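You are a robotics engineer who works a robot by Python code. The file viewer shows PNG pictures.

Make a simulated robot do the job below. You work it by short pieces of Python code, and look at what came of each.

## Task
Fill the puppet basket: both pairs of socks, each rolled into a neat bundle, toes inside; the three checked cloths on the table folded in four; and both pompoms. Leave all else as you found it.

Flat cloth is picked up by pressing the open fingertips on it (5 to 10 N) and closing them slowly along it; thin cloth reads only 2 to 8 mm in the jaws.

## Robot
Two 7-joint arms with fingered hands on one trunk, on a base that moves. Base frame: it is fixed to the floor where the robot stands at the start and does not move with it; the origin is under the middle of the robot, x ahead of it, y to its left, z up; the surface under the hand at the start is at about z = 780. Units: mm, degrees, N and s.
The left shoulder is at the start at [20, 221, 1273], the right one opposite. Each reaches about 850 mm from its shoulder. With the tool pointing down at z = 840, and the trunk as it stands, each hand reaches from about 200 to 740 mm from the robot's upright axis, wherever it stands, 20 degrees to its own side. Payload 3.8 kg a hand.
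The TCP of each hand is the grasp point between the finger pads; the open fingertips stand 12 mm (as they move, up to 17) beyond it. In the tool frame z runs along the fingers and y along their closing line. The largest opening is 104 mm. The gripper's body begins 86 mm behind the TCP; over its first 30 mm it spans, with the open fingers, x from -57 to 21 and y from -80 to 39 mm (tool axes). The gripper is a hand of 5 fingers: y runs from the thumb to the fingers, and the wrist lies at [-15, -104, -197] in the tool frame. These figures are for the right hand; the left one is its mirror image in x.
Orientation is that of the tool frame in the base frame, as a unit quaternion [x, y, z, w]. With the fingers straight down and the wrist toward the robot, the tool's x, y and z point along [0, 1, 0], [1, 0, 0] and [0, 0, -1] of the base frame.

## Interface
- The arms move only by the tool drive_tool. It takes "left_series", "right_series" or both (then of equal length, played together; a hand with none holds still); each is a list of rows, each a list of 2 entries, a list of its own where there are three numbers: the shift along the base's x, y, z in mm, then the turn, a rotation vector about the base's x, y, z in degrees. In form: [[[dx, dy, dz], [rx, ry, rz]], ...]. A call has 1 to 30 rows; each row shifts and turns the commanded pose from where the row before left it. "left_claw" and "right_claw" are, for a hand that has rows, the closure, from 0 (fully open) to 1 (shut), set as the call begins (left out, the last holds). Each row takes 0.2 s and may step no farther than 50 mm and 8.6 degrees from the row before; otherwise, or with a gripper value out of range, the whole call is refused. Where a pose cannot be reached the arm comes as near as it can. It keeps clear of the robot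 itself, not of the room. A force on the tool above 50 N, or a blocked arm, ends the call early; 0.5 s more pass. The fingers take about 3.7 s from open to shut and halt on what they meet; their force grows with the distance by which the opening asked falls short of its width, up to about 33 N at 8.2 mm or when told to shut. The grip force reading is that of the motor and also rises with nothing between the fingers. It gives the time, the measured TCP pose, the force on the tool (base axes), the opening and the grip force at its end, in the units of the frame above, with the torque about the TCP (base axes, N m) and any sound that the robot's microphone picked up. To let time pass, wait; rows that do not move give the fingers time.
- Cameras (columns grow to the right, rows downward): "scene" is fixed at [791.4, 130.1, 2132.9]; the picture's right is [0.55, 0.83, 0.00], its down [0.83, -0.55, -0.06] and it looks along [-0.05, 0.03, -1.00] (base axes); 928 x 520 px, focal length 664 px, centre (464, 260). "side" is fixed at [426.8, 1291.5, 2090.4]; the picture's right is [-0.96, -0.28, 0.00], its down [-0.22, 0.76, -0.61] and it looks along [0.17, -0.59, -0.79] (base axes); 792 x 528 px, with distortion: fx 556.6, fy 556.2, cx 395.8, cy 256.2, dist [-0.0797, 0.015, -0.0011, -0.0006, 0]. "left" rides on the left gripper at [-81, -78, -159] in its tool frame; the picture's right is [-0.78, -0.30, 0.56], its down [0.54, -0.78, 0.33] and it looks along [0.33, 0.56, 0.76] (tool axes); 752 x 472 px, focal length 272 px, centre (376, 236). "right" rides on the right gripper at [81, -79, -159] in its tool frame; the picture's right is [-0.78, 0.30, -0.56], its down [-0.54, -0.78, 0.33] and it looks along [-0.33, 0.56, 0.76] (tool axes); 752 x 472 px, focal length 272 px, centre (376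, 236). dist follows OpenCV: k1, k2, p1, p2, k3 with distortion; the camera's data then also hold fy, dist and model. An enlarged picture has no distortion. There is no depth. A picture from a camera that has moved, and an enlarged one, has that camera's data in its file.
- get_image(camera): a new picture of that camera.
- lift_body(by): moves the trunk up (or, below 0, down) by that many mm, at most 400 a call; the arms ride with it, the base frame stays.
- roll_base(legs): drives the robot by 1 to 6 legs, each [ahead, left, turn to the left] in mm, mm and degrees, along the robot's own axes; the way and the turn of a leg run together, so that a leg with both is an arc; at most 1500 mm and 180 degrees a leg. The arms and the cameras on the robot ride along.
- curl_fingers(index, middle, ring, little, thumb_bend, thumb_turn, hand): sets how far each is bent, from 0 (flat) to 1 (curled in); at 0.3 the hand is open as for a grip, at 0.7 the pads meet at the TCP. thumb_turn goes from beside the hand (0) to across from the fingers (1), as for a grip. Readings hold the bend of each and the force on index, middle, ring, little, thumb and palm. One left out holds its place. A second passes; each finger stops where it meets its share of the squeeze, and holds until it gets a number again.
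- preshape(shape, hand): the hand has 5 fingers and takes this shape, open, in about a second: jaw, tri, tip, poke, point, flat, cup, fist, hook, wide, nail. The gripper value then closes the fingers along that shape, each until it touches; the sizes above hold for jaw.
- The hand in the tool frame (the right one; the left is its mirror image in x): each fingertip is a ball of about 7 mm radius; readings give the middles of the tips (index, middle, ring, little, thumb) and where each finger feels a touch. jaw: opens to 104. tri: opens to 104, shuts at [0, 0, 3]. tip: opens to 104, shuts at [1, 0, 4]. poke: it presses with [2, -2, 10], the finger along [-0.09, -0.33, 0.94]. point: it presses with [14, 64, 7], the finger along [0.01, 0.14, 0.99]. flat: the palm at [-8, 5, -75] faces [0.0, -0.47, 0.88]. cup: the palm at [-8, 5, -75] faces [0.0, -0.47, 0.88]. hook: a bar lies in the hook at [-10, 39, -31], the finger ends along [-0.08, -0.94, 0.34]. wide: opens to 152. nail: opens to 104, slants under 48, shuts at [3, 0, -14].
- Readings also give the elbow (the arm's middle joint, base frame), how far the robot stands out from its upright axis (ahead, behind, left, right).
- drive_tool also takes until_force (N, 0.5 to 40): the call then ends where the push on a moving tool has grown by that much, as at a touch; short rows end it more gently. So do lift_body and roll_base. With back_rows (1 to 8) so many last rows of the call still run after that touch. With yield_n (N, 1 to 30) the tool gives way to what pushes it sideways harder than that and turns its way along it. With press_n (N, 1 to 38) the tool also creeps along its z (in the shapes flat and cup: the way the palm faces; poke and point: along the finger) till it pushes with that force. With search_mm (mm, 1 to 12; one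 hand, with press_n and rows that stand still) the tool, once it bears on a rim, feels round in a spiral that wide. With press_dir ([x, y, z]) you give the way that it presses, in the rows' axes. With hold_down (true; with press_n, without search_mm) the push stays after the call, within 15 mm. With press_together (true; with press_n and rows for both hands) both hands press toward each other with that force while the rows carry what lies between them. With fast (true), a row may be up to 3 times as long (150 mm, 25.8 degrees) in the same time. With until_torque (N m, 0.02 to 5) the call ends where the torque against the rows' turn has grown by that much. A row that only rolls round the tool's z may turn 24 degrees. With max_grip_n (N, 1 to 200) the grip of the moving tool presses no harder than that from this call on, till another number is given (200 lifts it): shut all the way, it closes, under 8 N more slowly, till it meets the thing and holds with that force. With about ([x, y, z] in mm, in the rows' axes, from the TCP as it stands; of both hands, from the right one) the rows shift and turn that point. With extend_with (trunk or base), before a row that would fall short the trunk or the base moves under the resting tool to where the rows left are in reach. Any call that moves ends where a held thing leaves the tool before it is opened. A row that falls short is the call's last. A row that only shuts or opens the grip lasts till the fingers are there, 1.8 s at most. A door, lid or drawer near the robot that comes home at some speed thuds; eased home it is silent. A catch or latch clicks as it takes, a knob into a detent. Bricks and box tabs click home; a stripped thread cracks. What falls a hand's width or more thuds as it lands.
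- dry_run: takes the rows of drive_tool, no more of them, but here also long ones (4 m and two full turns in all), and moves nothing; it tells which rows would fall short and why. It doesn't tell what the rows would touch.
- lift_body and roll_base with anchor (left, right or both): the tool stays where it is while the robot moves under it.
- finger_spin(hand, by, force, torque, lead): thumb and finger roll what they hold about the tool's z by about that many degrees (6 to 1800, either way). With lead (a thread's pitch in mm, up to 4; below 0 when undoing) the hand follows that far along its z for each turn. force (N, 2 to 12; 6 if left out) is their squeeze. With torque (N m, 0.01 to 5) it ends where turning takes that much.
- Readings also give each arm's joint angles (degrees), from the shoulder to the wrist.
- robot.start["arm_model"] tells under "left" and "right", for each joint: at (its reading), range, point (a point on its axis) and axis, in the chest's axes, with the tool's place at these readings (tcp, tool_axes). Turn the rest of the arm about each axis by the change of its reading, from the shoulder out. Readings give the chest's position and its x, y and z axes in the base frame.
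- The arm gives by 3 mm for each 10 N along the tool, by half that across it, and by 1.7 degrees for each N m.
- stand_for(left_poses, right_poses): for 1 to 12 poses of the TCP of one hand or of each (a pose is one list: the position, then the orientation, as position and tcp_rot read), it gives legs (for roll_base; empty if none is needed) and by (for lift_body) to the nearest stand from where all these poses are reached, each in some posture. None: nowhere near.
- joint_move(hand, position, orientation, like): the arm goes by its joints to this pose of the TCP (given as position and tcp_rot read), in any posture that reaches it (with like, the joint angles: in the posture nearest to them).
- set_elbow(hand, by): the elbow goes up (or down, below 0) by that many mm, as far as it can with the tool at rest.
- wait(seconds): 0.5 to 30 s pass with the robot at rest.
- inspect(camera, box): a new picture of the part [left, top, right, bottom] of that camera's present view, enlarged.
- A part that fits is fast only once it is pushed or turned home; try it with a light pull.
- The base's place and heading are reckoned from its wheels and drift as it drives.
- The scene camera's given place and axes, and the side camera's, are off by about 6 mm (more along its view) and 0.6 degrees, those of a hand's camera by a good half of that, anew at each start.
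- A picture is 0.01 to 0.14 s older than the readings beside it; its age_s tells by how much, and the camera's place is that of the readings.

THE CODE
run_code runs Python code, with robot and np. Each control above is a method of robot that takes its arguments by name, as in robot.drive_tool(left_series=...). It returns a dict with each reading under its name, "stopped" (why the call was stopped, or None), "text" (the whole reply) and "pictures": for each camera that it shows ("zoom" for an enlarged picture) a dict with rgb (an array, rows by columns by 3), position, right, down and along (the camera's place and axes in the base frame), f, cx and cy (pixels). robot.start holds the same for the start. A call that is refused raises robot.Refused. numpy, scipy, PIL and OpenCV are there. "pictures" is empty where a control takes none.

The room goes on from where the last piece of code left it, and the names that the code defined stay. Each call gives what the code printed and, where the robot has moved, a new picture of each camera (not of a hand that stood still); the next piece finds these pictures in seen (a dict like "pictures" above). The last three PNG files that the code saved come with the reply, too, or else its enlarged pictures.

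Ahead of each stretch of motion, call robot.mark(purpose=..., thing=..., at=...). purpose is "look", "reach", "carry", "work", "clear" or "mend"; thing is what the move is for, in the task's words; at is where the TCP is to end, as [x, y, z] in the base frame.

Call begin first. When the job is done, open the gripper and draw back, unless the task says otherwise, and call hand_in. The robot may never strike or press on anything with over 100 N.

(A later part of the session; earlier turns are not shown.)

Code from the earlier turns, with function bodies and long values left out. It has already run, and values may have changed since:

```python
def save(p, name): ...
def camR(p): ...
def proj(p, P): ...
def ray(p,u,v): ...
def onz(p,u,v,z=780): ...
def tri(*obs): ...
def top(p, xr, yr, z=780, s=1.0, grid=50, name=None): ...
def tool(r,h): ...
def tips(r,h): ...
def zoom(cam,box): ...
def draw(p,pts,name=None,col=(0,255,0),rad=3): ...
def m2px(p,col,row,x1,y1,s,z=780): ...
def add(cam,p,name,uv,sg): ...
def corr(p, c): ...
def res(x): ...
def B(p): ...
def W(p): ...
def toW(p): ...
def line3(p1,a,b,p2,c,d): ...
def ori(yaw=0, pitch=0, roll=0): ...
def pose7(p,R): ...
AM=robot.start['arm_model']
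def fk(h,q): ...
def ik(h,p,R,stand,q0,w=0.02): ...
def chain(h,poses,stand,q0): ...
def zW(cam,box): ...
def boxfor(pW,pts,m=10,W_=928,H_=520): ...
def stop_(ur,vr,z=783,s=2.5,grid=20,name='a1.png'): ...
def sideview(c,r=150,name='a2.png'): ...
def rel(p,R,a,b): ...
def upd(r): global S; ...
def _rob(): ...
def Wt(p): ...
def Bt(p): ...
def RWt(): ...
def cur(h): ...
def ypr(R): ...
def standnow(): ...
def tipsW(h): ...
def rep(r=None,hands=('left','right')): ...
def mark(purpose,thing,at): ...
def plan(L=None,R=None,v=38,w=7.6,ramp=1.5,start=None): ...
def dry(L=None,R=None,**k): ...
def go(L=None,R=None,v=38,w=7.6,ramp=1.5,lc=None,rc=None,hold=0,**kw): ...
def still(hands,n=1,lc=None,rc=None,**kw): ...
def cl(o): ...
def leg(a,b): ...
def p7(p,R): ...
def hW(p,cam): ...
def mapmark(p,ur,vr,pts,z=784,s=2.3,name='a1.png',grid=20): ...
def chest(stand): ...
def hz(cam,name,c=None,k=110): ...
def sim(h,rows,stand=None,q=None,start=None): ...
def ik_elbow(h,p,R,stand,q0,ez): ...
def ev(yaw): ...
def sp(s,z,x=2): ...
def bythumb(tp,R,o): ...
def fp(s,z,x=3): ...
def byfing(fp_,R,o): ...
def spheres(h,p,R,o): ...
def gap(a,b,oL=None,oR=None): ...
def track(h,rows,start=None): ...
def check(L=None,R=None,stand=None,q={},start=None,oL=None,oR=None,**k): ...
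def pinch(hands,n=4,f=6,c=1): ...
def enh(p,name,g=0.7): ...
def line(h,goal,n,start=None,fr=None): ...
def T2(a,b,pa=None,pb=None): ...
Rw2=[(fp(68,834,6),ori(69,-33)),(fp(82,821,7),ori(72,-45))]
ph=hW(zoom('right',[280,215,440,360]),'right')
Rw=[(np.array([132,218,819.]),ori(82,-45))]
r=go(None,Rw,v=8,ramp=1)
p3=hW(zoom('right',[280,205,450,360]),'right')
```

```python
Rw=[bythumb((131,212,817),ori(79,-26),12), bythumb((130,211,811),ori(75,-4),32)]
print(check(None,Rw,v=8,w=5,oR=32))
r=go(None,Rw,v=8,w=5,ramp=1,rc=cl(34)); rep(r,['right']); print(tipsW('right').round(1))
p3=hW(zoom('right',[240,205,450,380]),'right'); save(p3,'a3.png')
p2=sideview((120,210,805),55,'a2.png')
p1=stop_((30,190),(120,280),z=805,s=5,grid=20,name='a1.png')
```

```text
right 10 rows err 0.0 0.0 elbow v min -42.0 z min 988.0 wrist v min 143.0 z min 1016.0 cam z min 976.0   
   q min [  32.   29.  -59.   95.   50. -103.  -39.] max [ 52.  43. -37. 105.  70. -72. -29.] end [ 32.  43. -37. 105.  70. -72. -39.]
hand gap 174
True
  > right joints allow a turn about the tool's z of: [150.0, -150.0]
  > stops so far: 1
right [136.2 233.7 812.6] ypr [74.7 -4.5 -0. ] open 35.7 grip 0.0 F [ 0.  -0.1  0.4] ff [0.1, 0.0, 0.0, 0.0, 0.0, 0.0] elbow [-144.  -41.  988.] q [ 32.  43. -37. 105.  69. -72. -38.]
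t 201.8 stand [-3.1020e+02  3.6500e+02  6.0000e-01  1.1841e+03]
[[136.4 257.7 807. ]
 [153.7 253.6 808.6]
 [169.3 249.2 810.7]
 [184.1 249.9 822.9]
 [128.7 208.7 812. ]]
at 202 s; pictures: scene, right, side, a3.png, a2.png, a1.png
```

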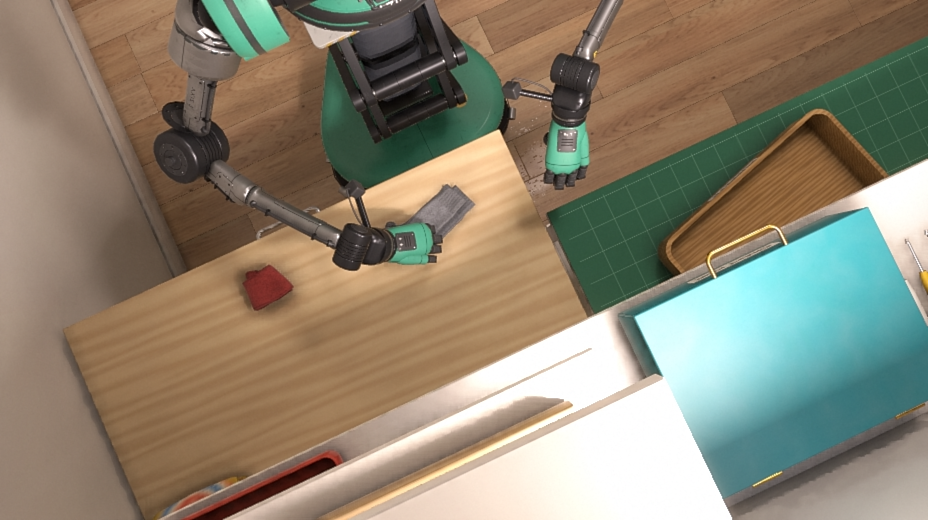

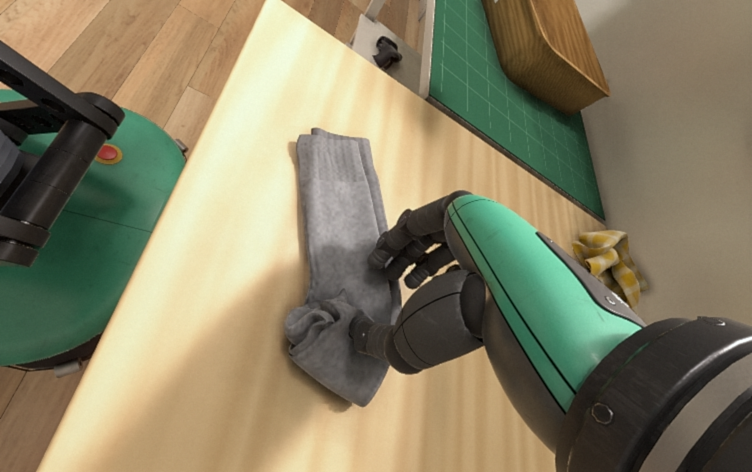

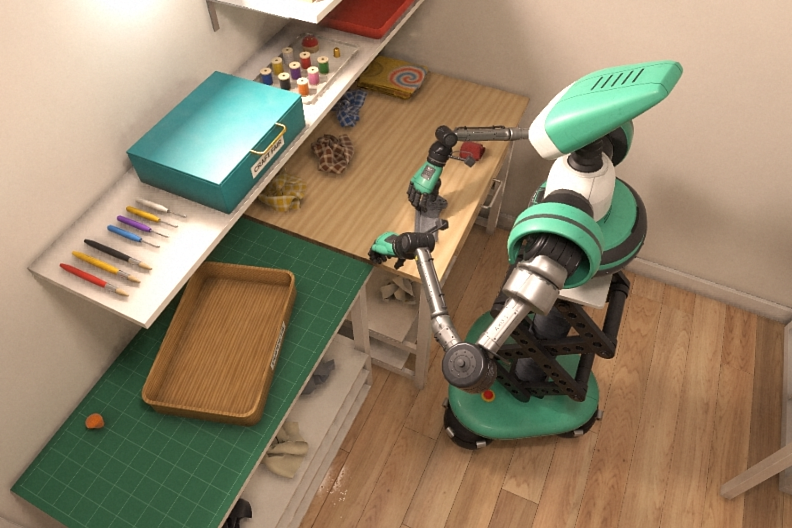

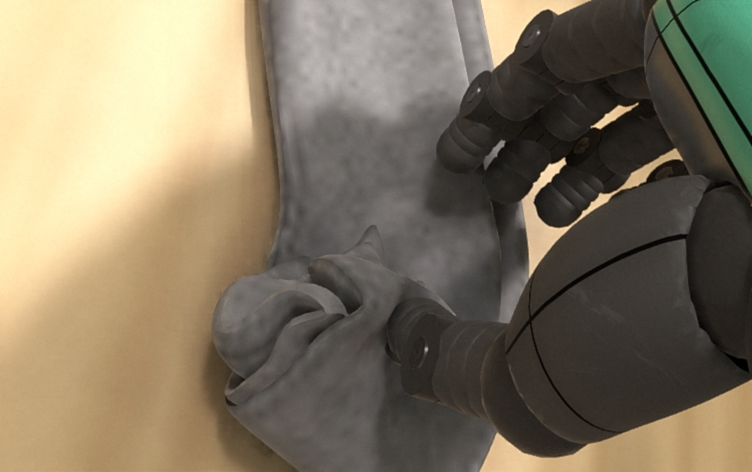

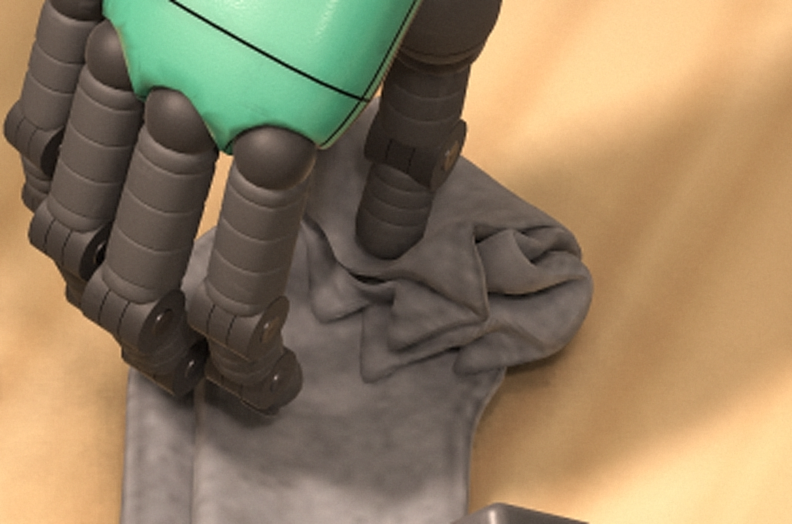

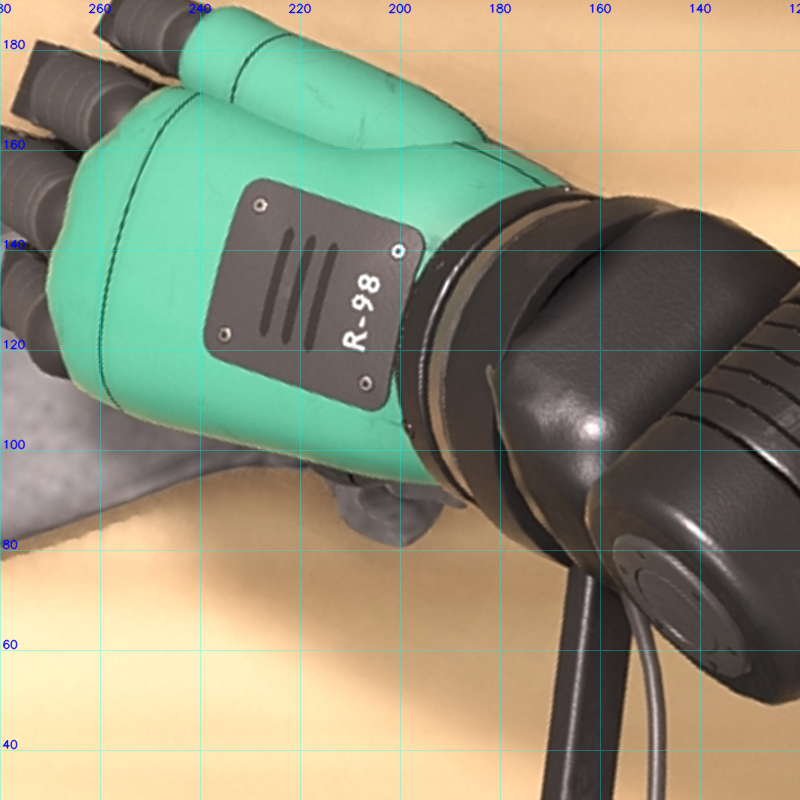

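```python
F=np.array([120,174.,0]); y=68; e,n_=ev(y); o=35
Rw=[bythumb(fp(26,826),ori(72,3),o), bythumb(fp(-8,821),ori(y,20),o), bythumb(fp(-12,790),ori(y,26),o)]
print(check(None,Rw,v=13,oR=o))
mark('reach','grey socks',Rw[-1][0])
r=go(None,Rw,v=13); rep(r,['right']); print(tipsW('right').round(1))
p2=sideview((120,200,800),60,'a2.png'); p3=hz('right','a3.png',k=90)
```

```text
right 9 rows err 0.0 0.0 elbow v min -81.0 z min 973.0 wrist v min 11.0 z min 935.0 cam z min 912.0   
   q min [  1.  44. -36. 103.  70. -71. -73.] max [ 31.  52. -10. 110. 103. -54. -38.] end [  1.  46. -10. 103. 103. -55. -73.]
hand gap 212
True
  > right joints allow a turn about the tool's z of: [30.0, -140.0]
  > stops so far: 1
right [120.6 182.6 806.9] ypr [68.1 26.  -0.5] open 35.7 grip 0.1 F [-1.6 -1.4  7.9] ff [0.0, 0.0, 0.1, 0.0, 0.0, 0.1] elbow [-250.  -71.  980.] q [  2.  48. -12. 103. 104. -53. -73.]
t 204.3 stand [-3.1020e+02  3.6500e+02  6.0000e-01  1.1842e+03]
[[123.5 206.1 813.8]
 [139.9 199.  815.6]
 [154.5 192.  817.5]
 [166.6 184.6 830.5]
 [113.  166.3 795.3]]
at 204 s; pictures: scene, right, side, a2.png, a3.png
```

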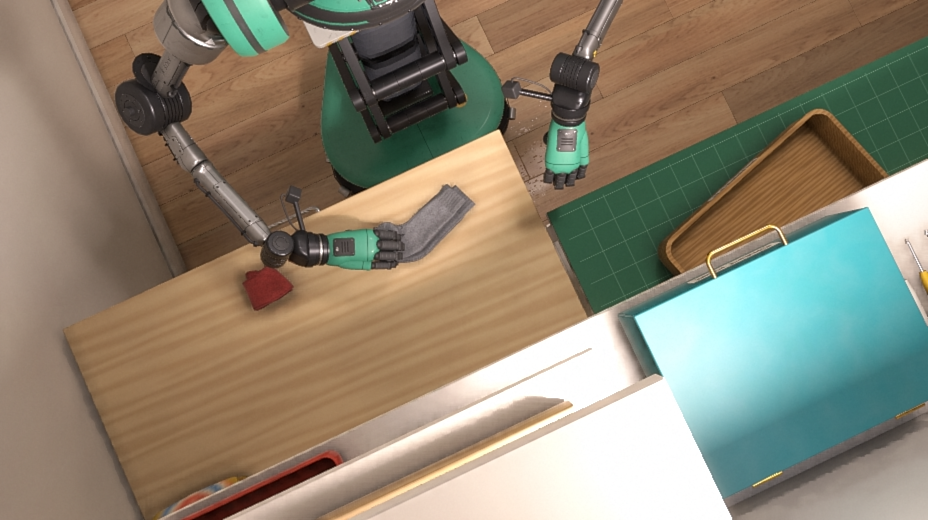

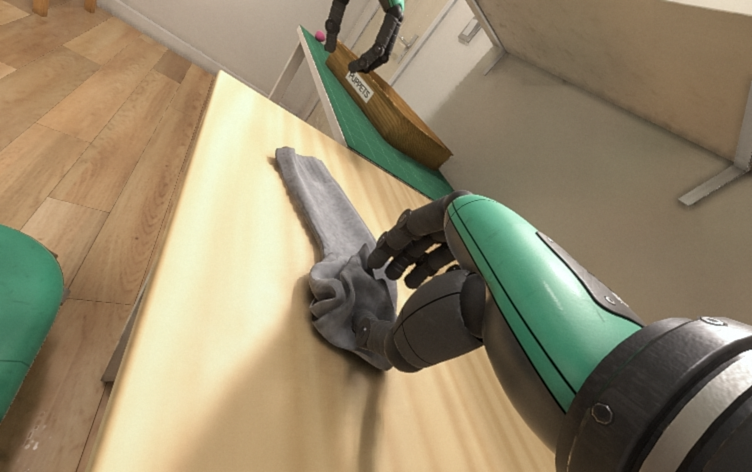

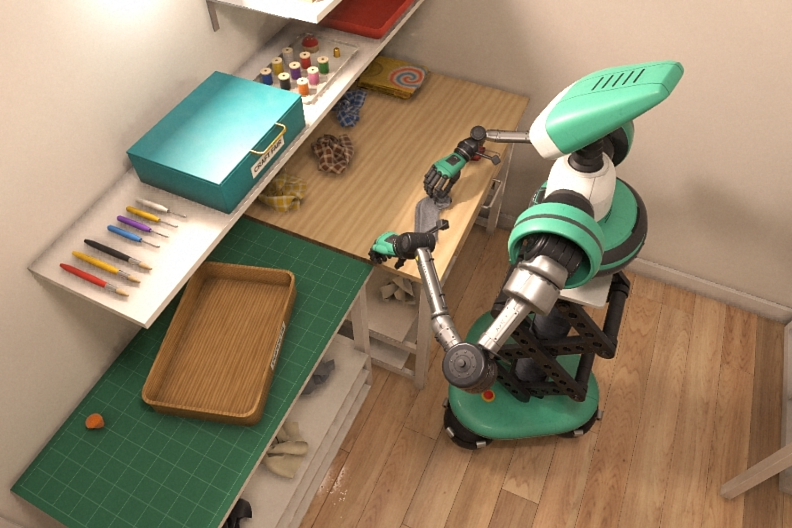

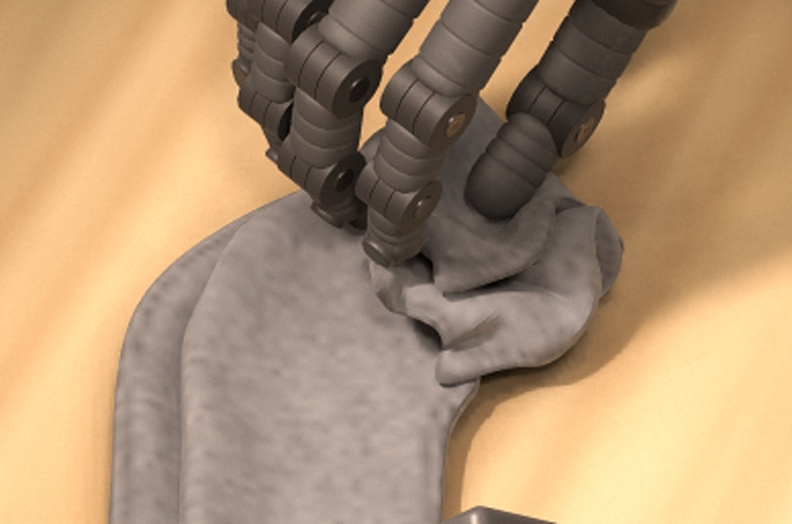

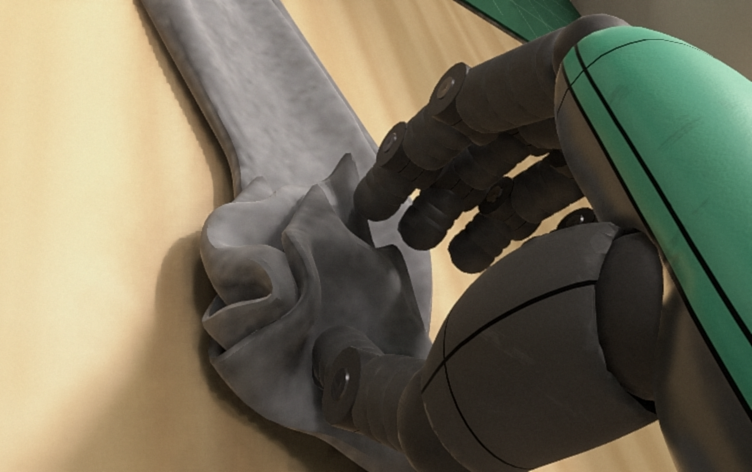

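```python
p3=hW(zoom('right',[260,225,500,400]),'right'); save(p3,'a3.png')
top(p3,(50,190),(110,250),787,5,10,'a1.png')
p2=sideview((110,175,800),50,'a2.png')
```

```text
at 204 s; pictures: a3.png, a1.png, a2.png
```

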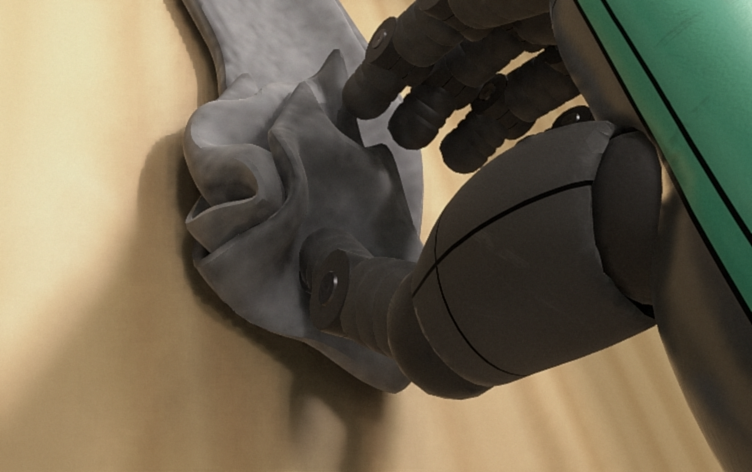

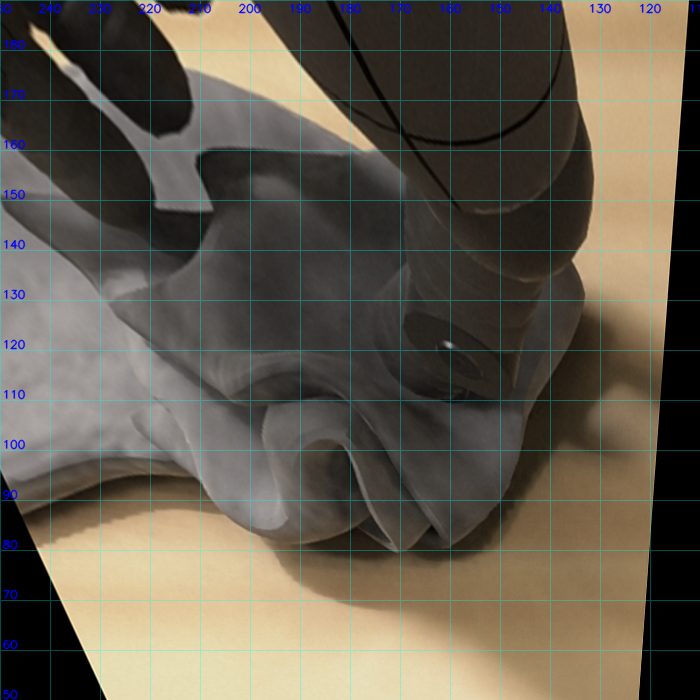

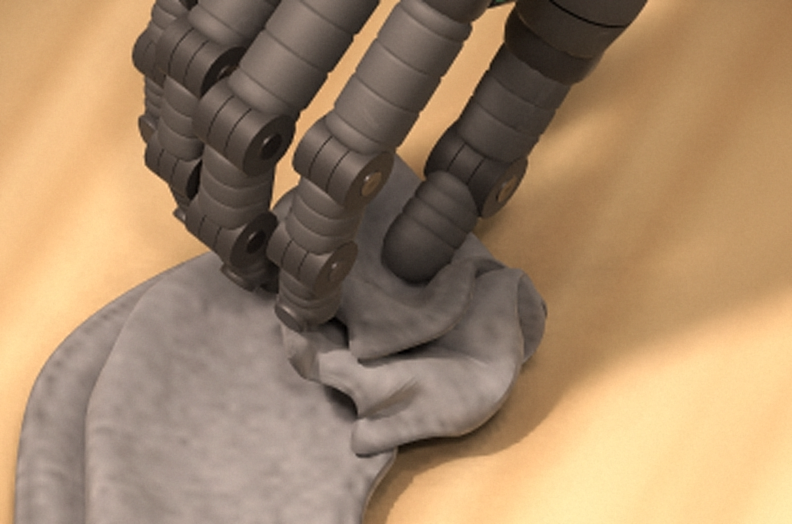

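```python
F=np.array([106,146.,0]); y=63; e,n_=ev(y); o=35
Rw=[bythumb(fp(18,816,5),ori(66,18),o), bythumb(fp(-8,818,7),ori(y,18),o), bythumb(fp(-16,806,8),ori(y,22),o)]
print(check(None,Rw,v=13,oR=o))
mark('mend','grey socks',Rw[-1][0])
r=go(None,Rw,v=13); rep(r,['right']); print(tipsW('right').round(1))
p3=hW(zoom('right',[240,200,500,400]),'right'); save(p3,'a3.png')
top(p3,(40,180),(100,240),787,5,10,'a1.png')
p2=sideview((110,175,800),55,'a2.png')
```

```text
right 7 rows err 0.0 0.0 elbow v min -100.0 z min 986.0 wrist v min -4.0 z min 948.0 cam z min 923.0   
   q min [ -8.  50. -14. 105.  94. -52. -70.] max [  4.  58.  -4. 113. 103. -48. -56.] end [ -8.  54.  -4. 111. 102. -49. -66.]
hand gap 274
True
  > right joints allow a turn about the tool's z of: [20.0, -150.0]
  > stops so far: 1
right [101.9 155.9 814.9] ypr [63.1 22.3  0.3] open 35.0 grip 0.0 F [ 0.4  0.4 -0.1] ff [0.1, 0.0, 0.1, 0.0, 0.1, 0.1] elbow [-273.  -96. 1011.] q [ -7.  56.  -6. 110. 104. -47. -67.]
t 206.1 stand [-3.1020e+02  3.6500e+02  6.0000e-01  1.1835e+03]
[[107.  179.4 820.4]
 [122.7 171.1 822. ]
 [136.8 163.  823.7]
 [148.8 155.3 836.6]
 [ 91.8 136.3 802.1]]
at 206 s; pictures: scene, right, side, a3.png, a1.png, a2.png
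```

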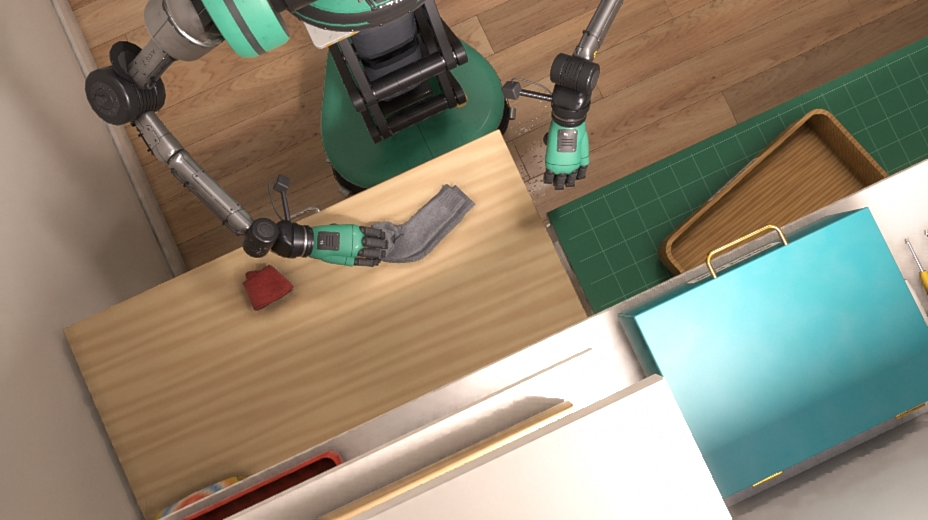

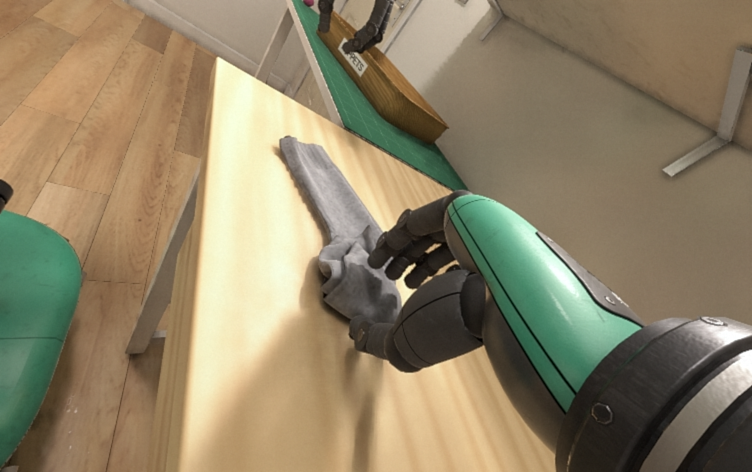

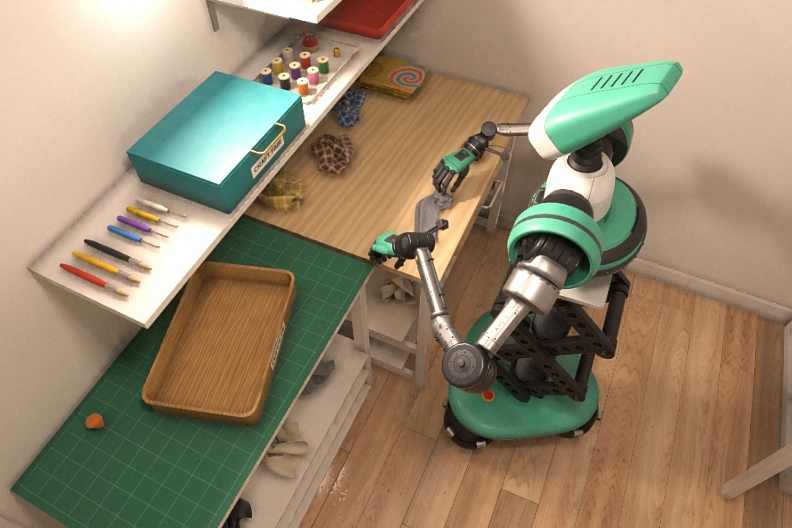

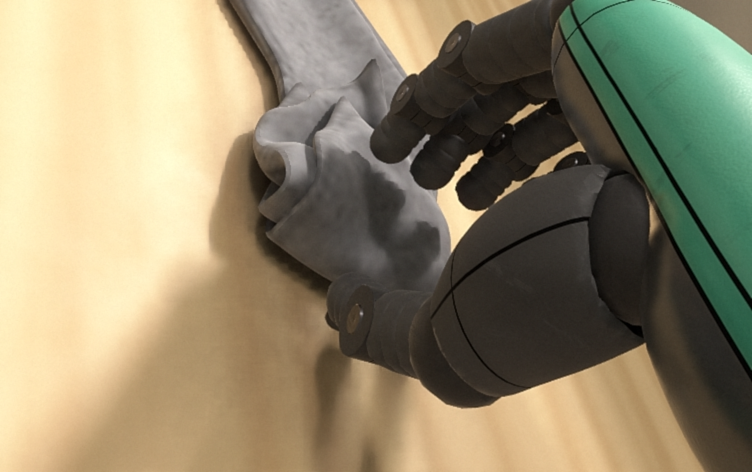

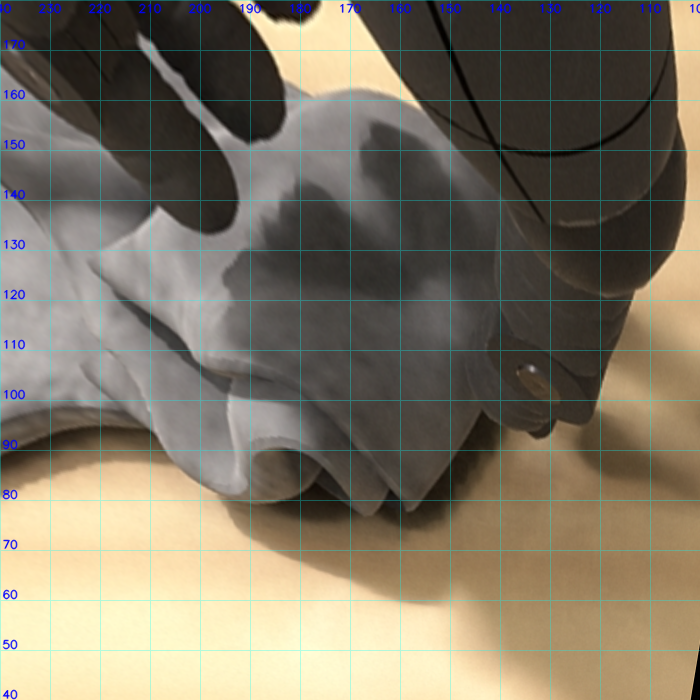

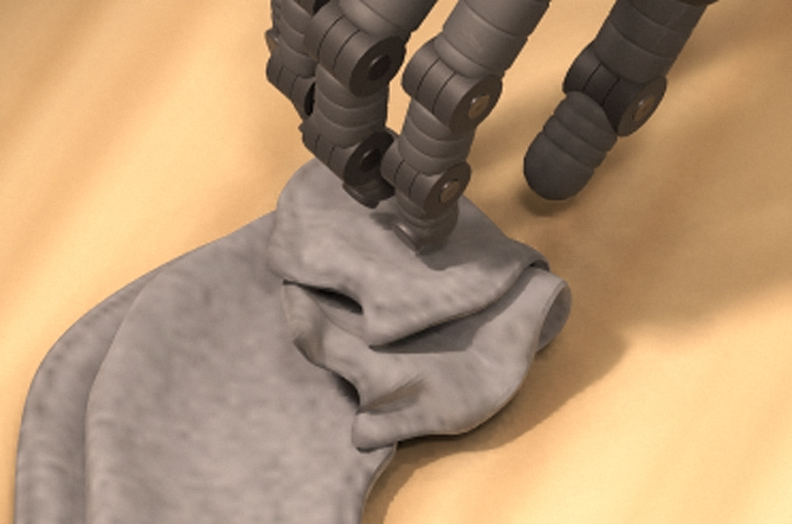

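```python
r=go(None,[bythumb(fp(-12,790,8),ori(y,27),o)],v=12,ramp=1)
r=go(None,[bythumb(fp(14,790.5,8),ori(y,25),2)],v=1.35,ramp=0.5,rc=1,hold=2); rep(r,['right']); print(tipsW('right').round(1))
p2=sideview((110,180,800),60,'a2.png'); p3=hz('right','a3.png',k=90)
```

```text
> right joints allow a turn about the tool's z of: [20.0, -150.0]
  > stops so far: 1
right [108.3 167.5 798. ] ypr [63.1 25.   0.2] open 0.0 grip 32.7 F [-0.6 -0.3  2.9] ff [0.0, 0.0, 0.1, 0.0, 0.0, 0.1] elbow [-271.  -81.  991.] q [ -5.  51.  -8. 106. 105. -47. -72.]
t 209.7 stand [-3.1020e+02  3.6500e+02  6.0000e-01  1.1836e+03]
[[107.3 179.2 795.7]
 [118.3 170.6 795.2]
 [132.7 153.6 796.8]
 [144.4 145.8 809.9]
 [104.7 164.2 791. ]]
at 210 s; pictures: scene, right, side, a2.png, a3.png
```

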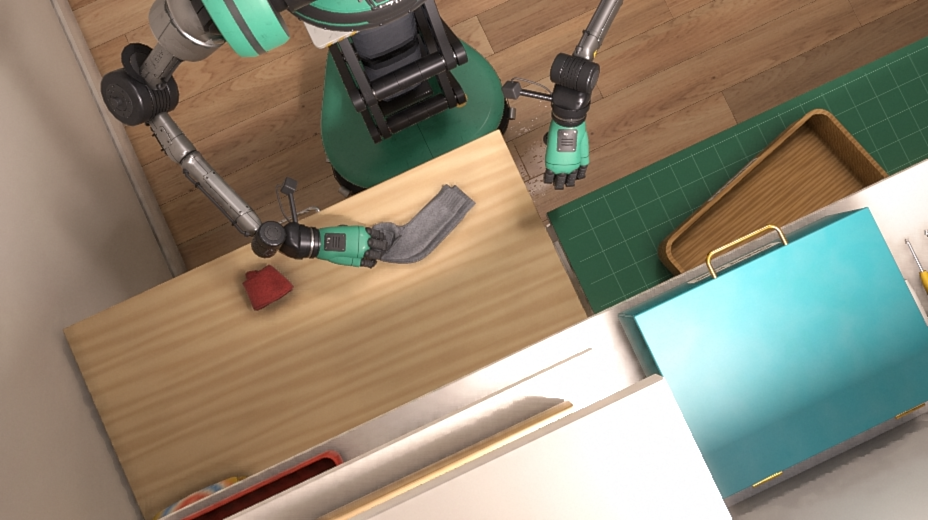

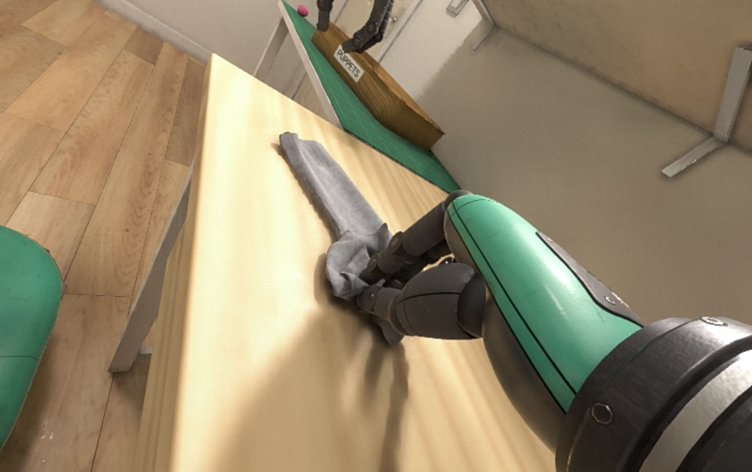

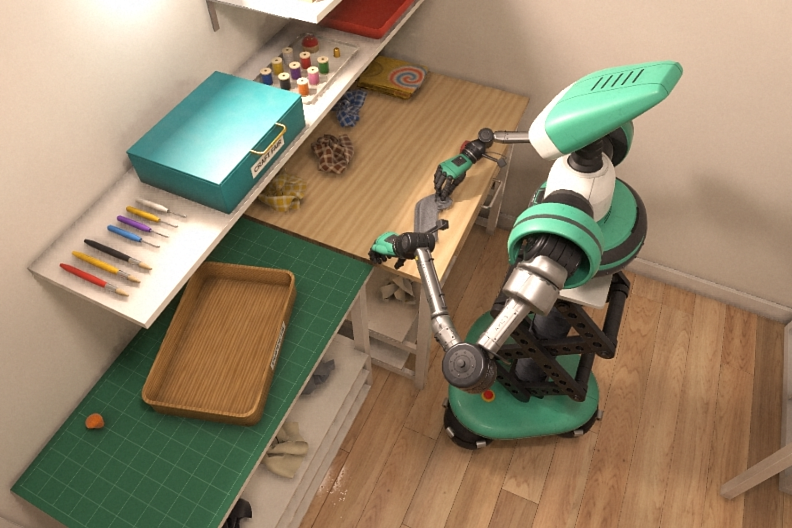

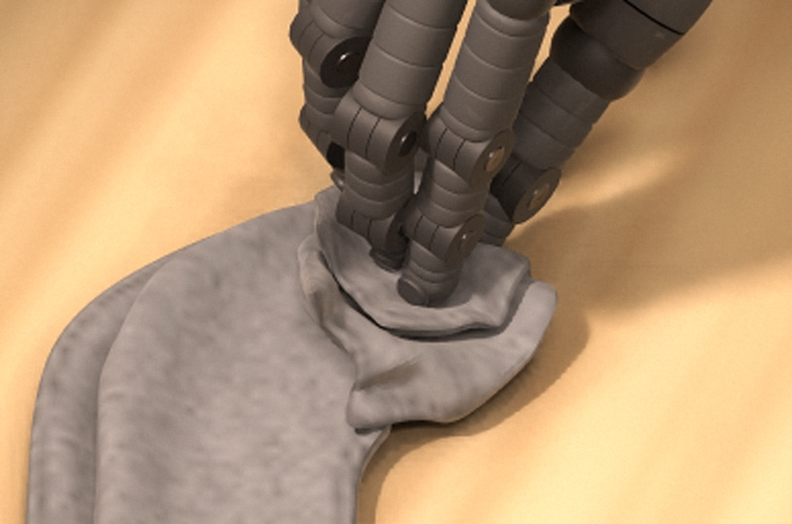

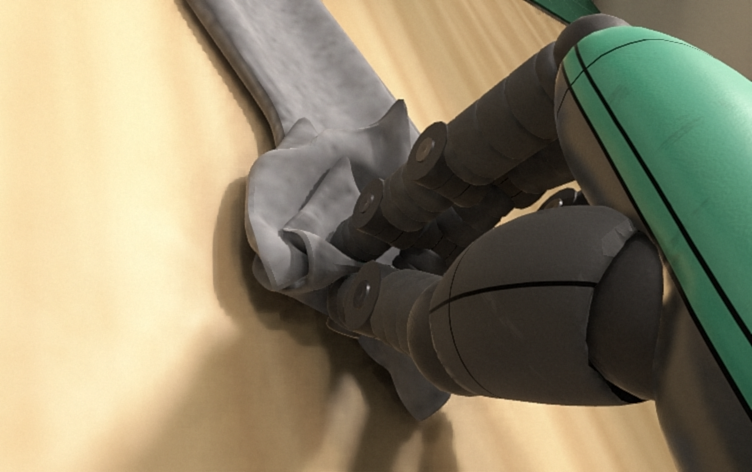

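```python
Rw=[(fp(27,824,8),ori(65,5)),(fp(42,850,8),ori(70,-24)),(fp(55,856,8),ori(74,-48))]
print(check(None,Rw,v=13))
mark('work','grey socks',fp(95,822,9))
r=go(None,Rw,v=13); rep(r,['right'])
p2=sideview((115,195,810),65,'a2.png'); p3=hz('right','a3.png',k=90)
```

```text
right 12 rows err 0.0 0.0 elbow v min -97.0 z min 998.0 wrist v min 7.0 z min 943.0 cam z min 918.0   
   q min [  -4.   30.  -56.   97.   51. -112.  -68.] max [ 54.  58.  -9. 115. 102. -47. -22.] end [  54.   30.  -56.   97.   51. -112.  -22.]
hand gap 168
True
  > right joints allow a turn about the tool's z of: [140.0, -90.0]
  > stops so far: 1
right [123.4 198.8 854.6] ypr [ 73.7 -48.1  -0.1] open 0.0 grip 33.0 F [ 0.5 -0.3  0.2] ff [0.1, 0.0, 0.0, 0.0, 0.1, 0.1] elbow [ -48.   14. 1034.] q [  59.   32.  -63.   96.   56. -108.  -19.]
t 212.7 stand [-3.1020e+02  3.6500e+02  6.0000e-01  1.1838e+03]
at 213 s; pictures: scene, right, side, a2.png, a3.png
```

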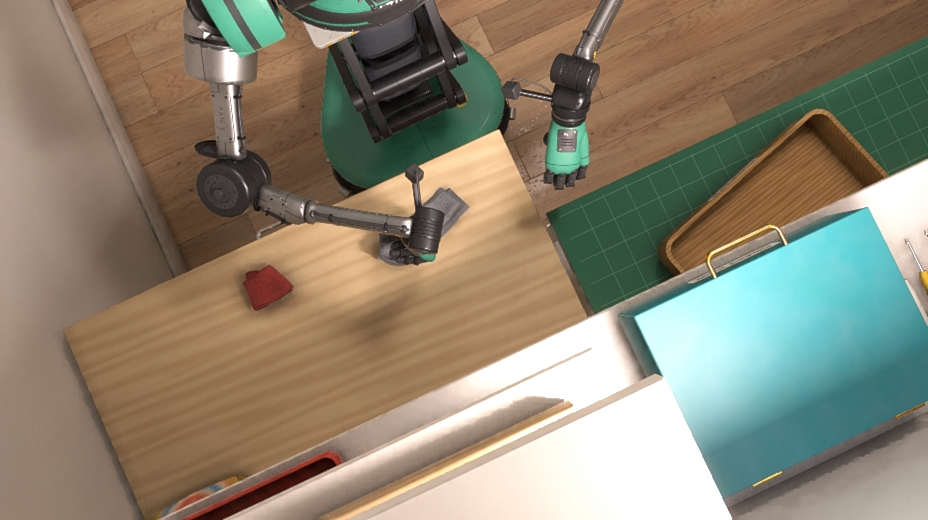

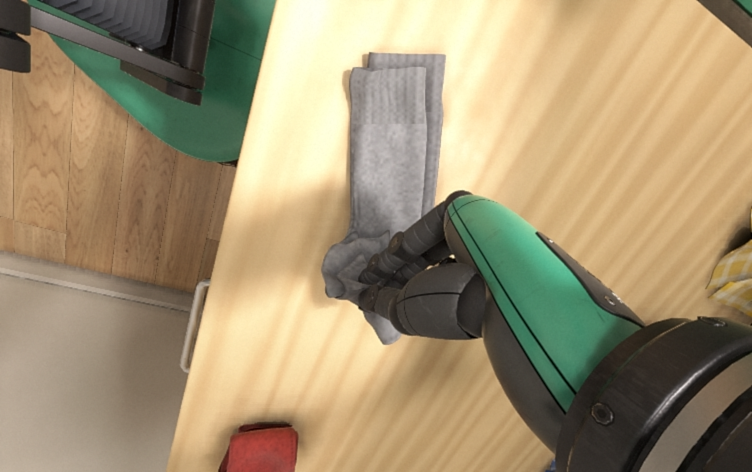

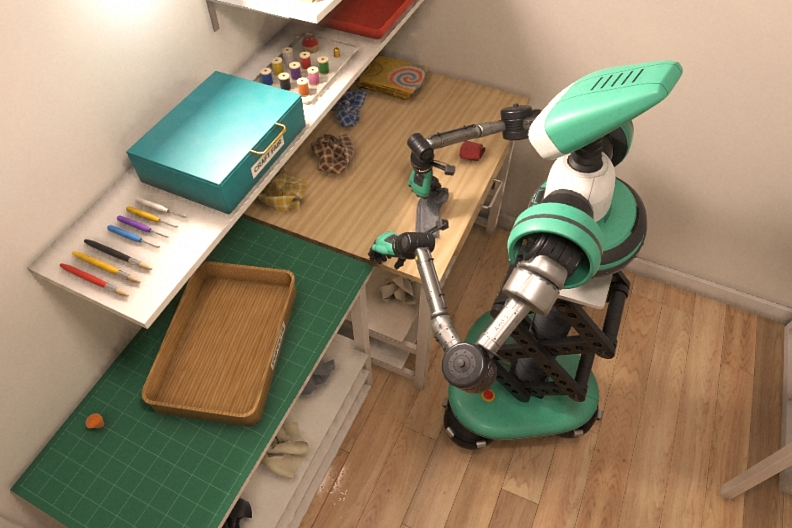

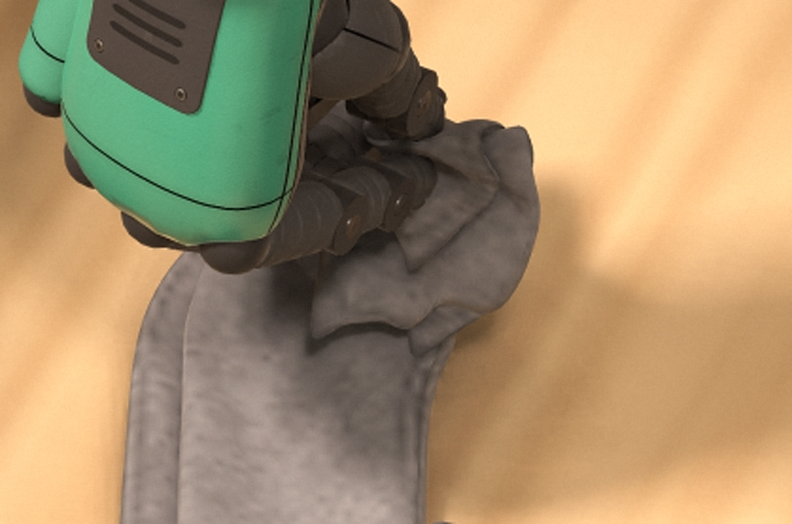

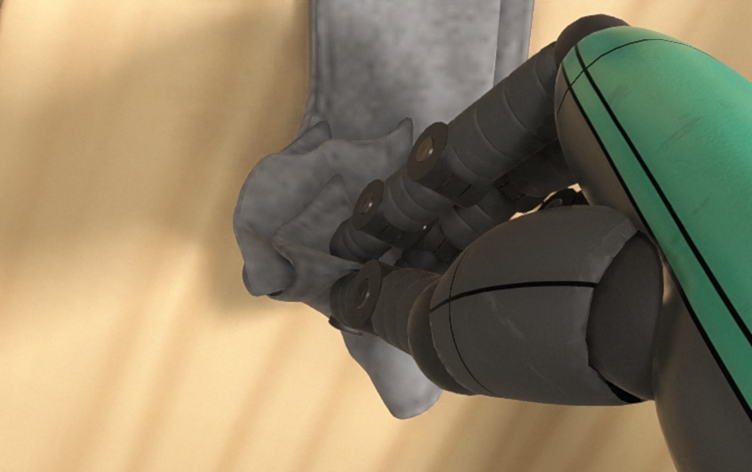

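```python
for a,b in [((312,337),(410,118)),((412,352),(323,122)),((412,270),(340,175)),((525,130),(247,290)),((505,300),(255,165))]:
    print(T2(a,b))
p1=stop_((30,210),(110,390),z=790,s=3.2,grid=20,name='a1.png')
```

```text
(array([128.1, 227.4, 811.5]), [1.5, 1.5], 's,n', 83, 17)
(array([105.7, 214.1, 802.3]), [0.8, 0.8], 's,n', 61, 31)
(array([111.1, 206.7, 823. ]), [1.9, 1.9], 's,n', 56, 23)
(array([ 93.2, 179.8, 853.4]), [0.8, 0.8], 's,n', 24, 27)
(array([ 88.8, 196.8, 811.5]), [1.1, 1.1], 's,n', 37, 38)
at 213 s; pictures: a1.png
```

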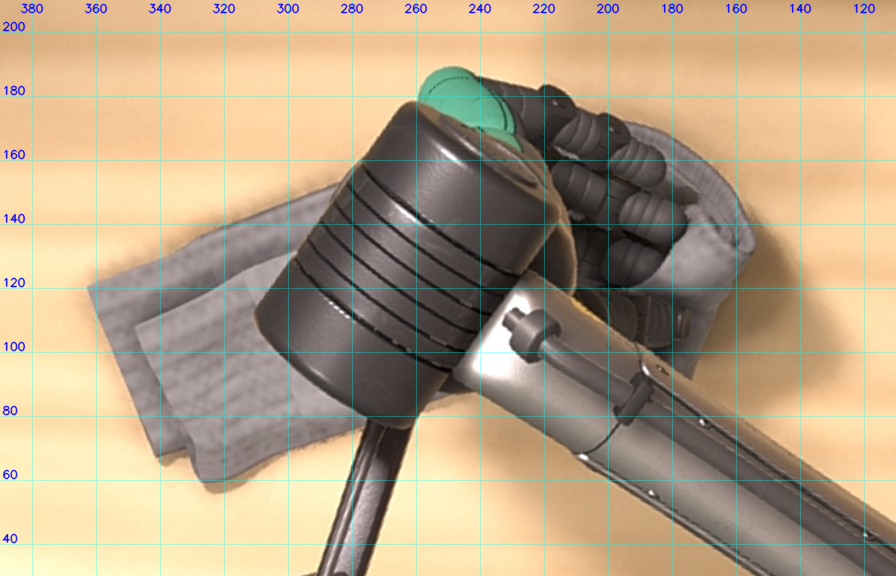

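```python
print(np.array(AM['right']['range']))
Rw=[(np.array([127,211,840.]),ori(80,-57)),(np.array([128,226,829.]),ori(87,-55))]
print(check(None,Rw,v=9))
```

```text
[[ -66.  170.]
 [ -23.  147.]
 [-147.  147.]
 [   2.  144.]
 [-164.  164.]
 [-115.  115.]
 [-172.  172.]]
right 6 rows err 0.0 0.0 elbow v min 18.0 z min 1029.0 wrist v min 275.0 z min 1028.0 cam z min 985.0   
   q min [  59.   25.  -72.   90.   51. -112.  -27.] max [  62.   31.  -64.   96.   55. -109.  -20.] end [  61.   25.  -72.   91.   51. -109.  -27.]
hand gap 126
True
at 213 s; pictures: none, as the robot has not moved
```

```python
r=go(None,Rw,v=9); rep(r,['right']); print(tipsW('right').round(1))
p2=sideview((115,210,805),60,'a2.png'); p3=hz('right','a3.png',k=80)
```

```text
> right joints allow a turn about the tool's z of: [130.0, -80.0]
  > stops so far: 1
right [128.2 226.7 828.7] ypr [ 87.1 -55.   -0.2] open 0.0 grip 33.2 F [ 0.5 -0.4  0.2] ff [0.1, 0.0, 0.0, 0.0, 0.0, 0.0] elbow [ -19.   45. 1059.] q [  69.   26.  -81.   91.   59. -103.  -24.]
t 214.5 stand [-3.1020e+02  3.6500e+02  6.0000e-01  1.1836e+03]
[[122.3 227.6 818.4]
 [140.8 225.  823.3]
 [156.1 224.1 829.9]
 [170.6 236.  833.9]
 [127.4 221.  830.3]]
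at 215 s; pictures: scene, right, side, a2.png, a3.png
```

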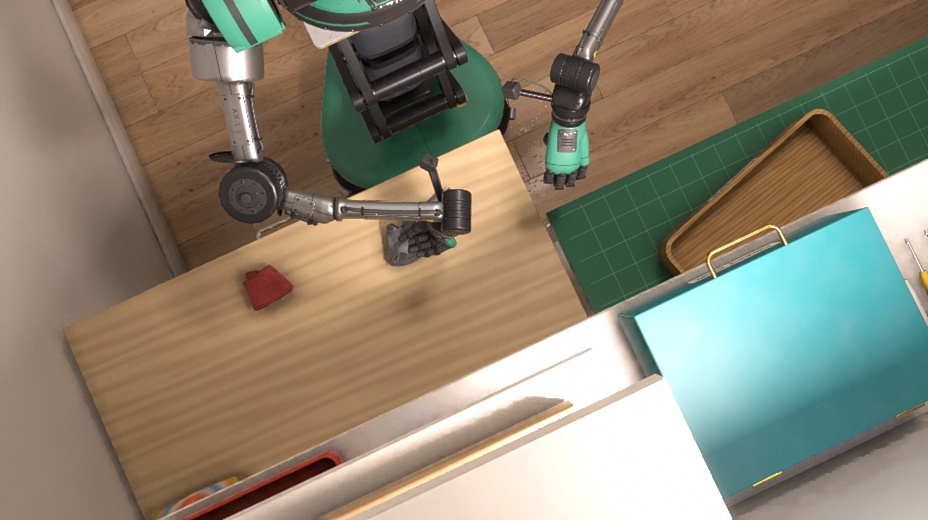

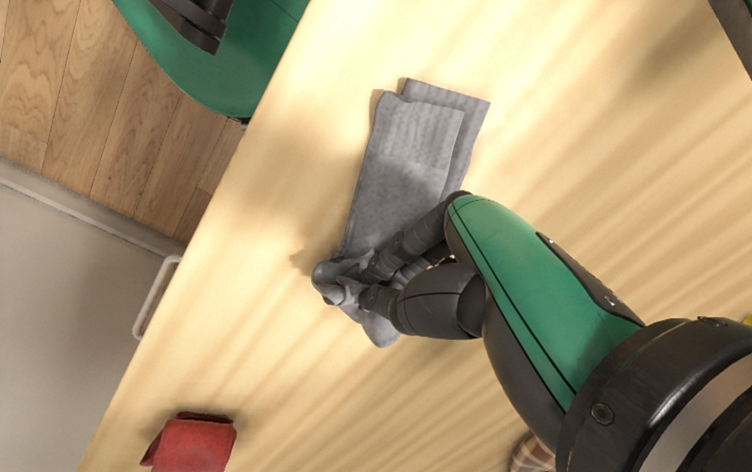

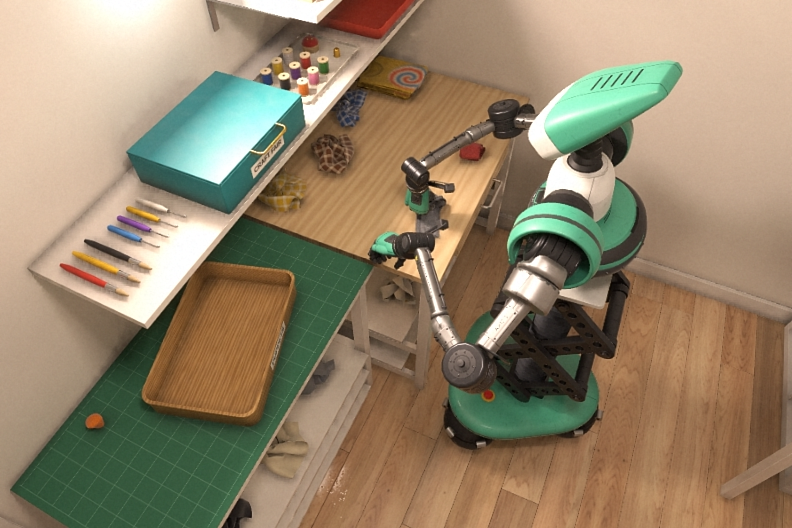

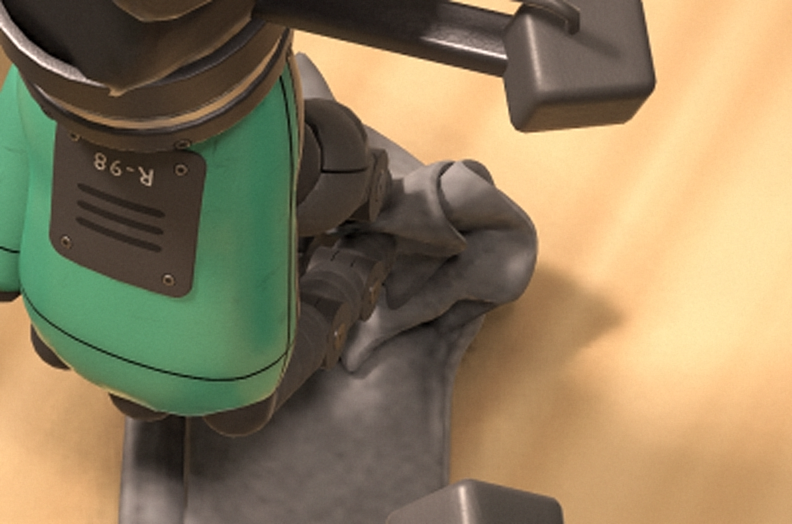

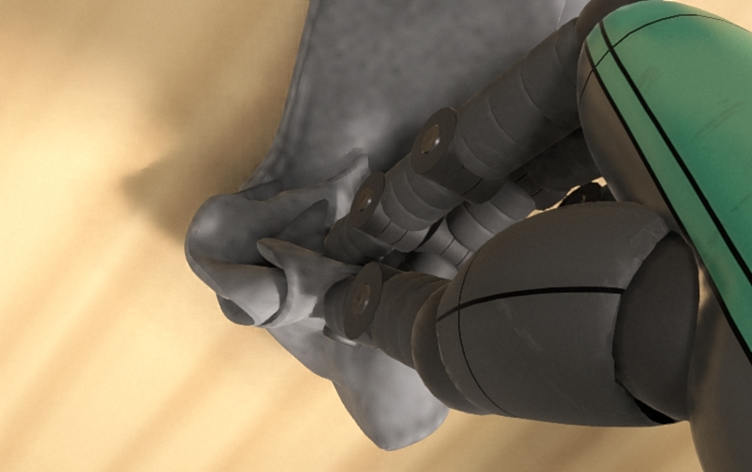

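```python
for a,b in [((350,372),(360,150)),((392,305),(322,203)),((465,248),(260,243)),((530,275),(195,215))]:
    print(T2(a,b))
p1=stop_((50,210),(130,290),z=800,s=5,grid=20,name='a1.png')
```

```text
(array([118.2, 235. , 793.6]), [1.6, 1.6], 's,n', 85, 30)
(array([113.9, 222.8, 806.6]), [2.1, 2.1], 's,n', 72, 28)
(array([100.9, 215. , 824.2]), [2.8, 2.8], 's,n', 59, 36)
(array([ 90.2, 197.4, 801.3]), [2.3, 2.3], 's,n', 39, 37)
at 215 s; pictures: a1.png
```

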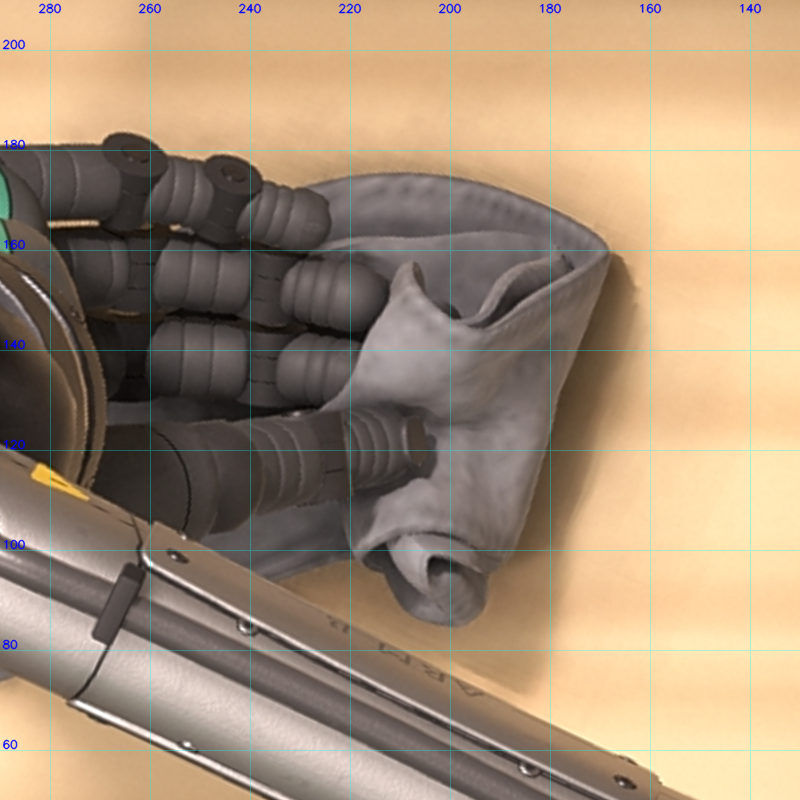

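```python
Rw=[(np.array([129,238,827.]),ori(91,-53)),(np.array([129,248,821.]),ori(94,-48))]
print(check(None,Rw,v=8))
r=go(None,Rw,v=8,ramp=1); rep(r,['right']); print(tipsW('right').round(1))
p2=sideview((115,220,805),60,'a2.png'); p3=hz('right','a3.png',k=80)
p1=stop_((50,210),(140,300),z=800,s=5,grid=20,name='a1.png')
```

```text
right 5 rows err 0.0 0.0 elbow v min 39.0 z min 1054.0 wrist v min 326.0 z min 1028.0 cam z min 985.0   
   q min [  68.   26.  -81.   92.   59. -103.  -29.] max [ 69.  27. -80.  94.  60. -98. -24.] end [ 68.  27. -80.  94.  60. -98. -29.]
hand gap 122
True
  > right joints allow a turn about the tool's z of: [90.0, -90.0]
  > stops so far: 1
right [128.4 248.3 821.3] ypr [ 94.2 -48.1  -0. ] open 0.0 grip 33.0 F [ 0.4 -0.4  0.3] ff [0.0, 0.1, 0.1, 0.1, 0.1, 0.1] elbow [ -23.   39. 1054.] q [ 68.  27. -80.  94.  59. -98. -29.]
t 215.9 stand [-3.1020e+02  3.6500e+02  6.0000e-01  1.1836e+03]
[[122.3 249.7 811.1]
 [141.  248.8 815.8]
 [156.4 249.  822.3]
 [169.4 262.  827.8]
 [128.3 242.5 822.2]]
at 216 s; pictures: scene, right, side, a2.png, a3.png, a1.png
```

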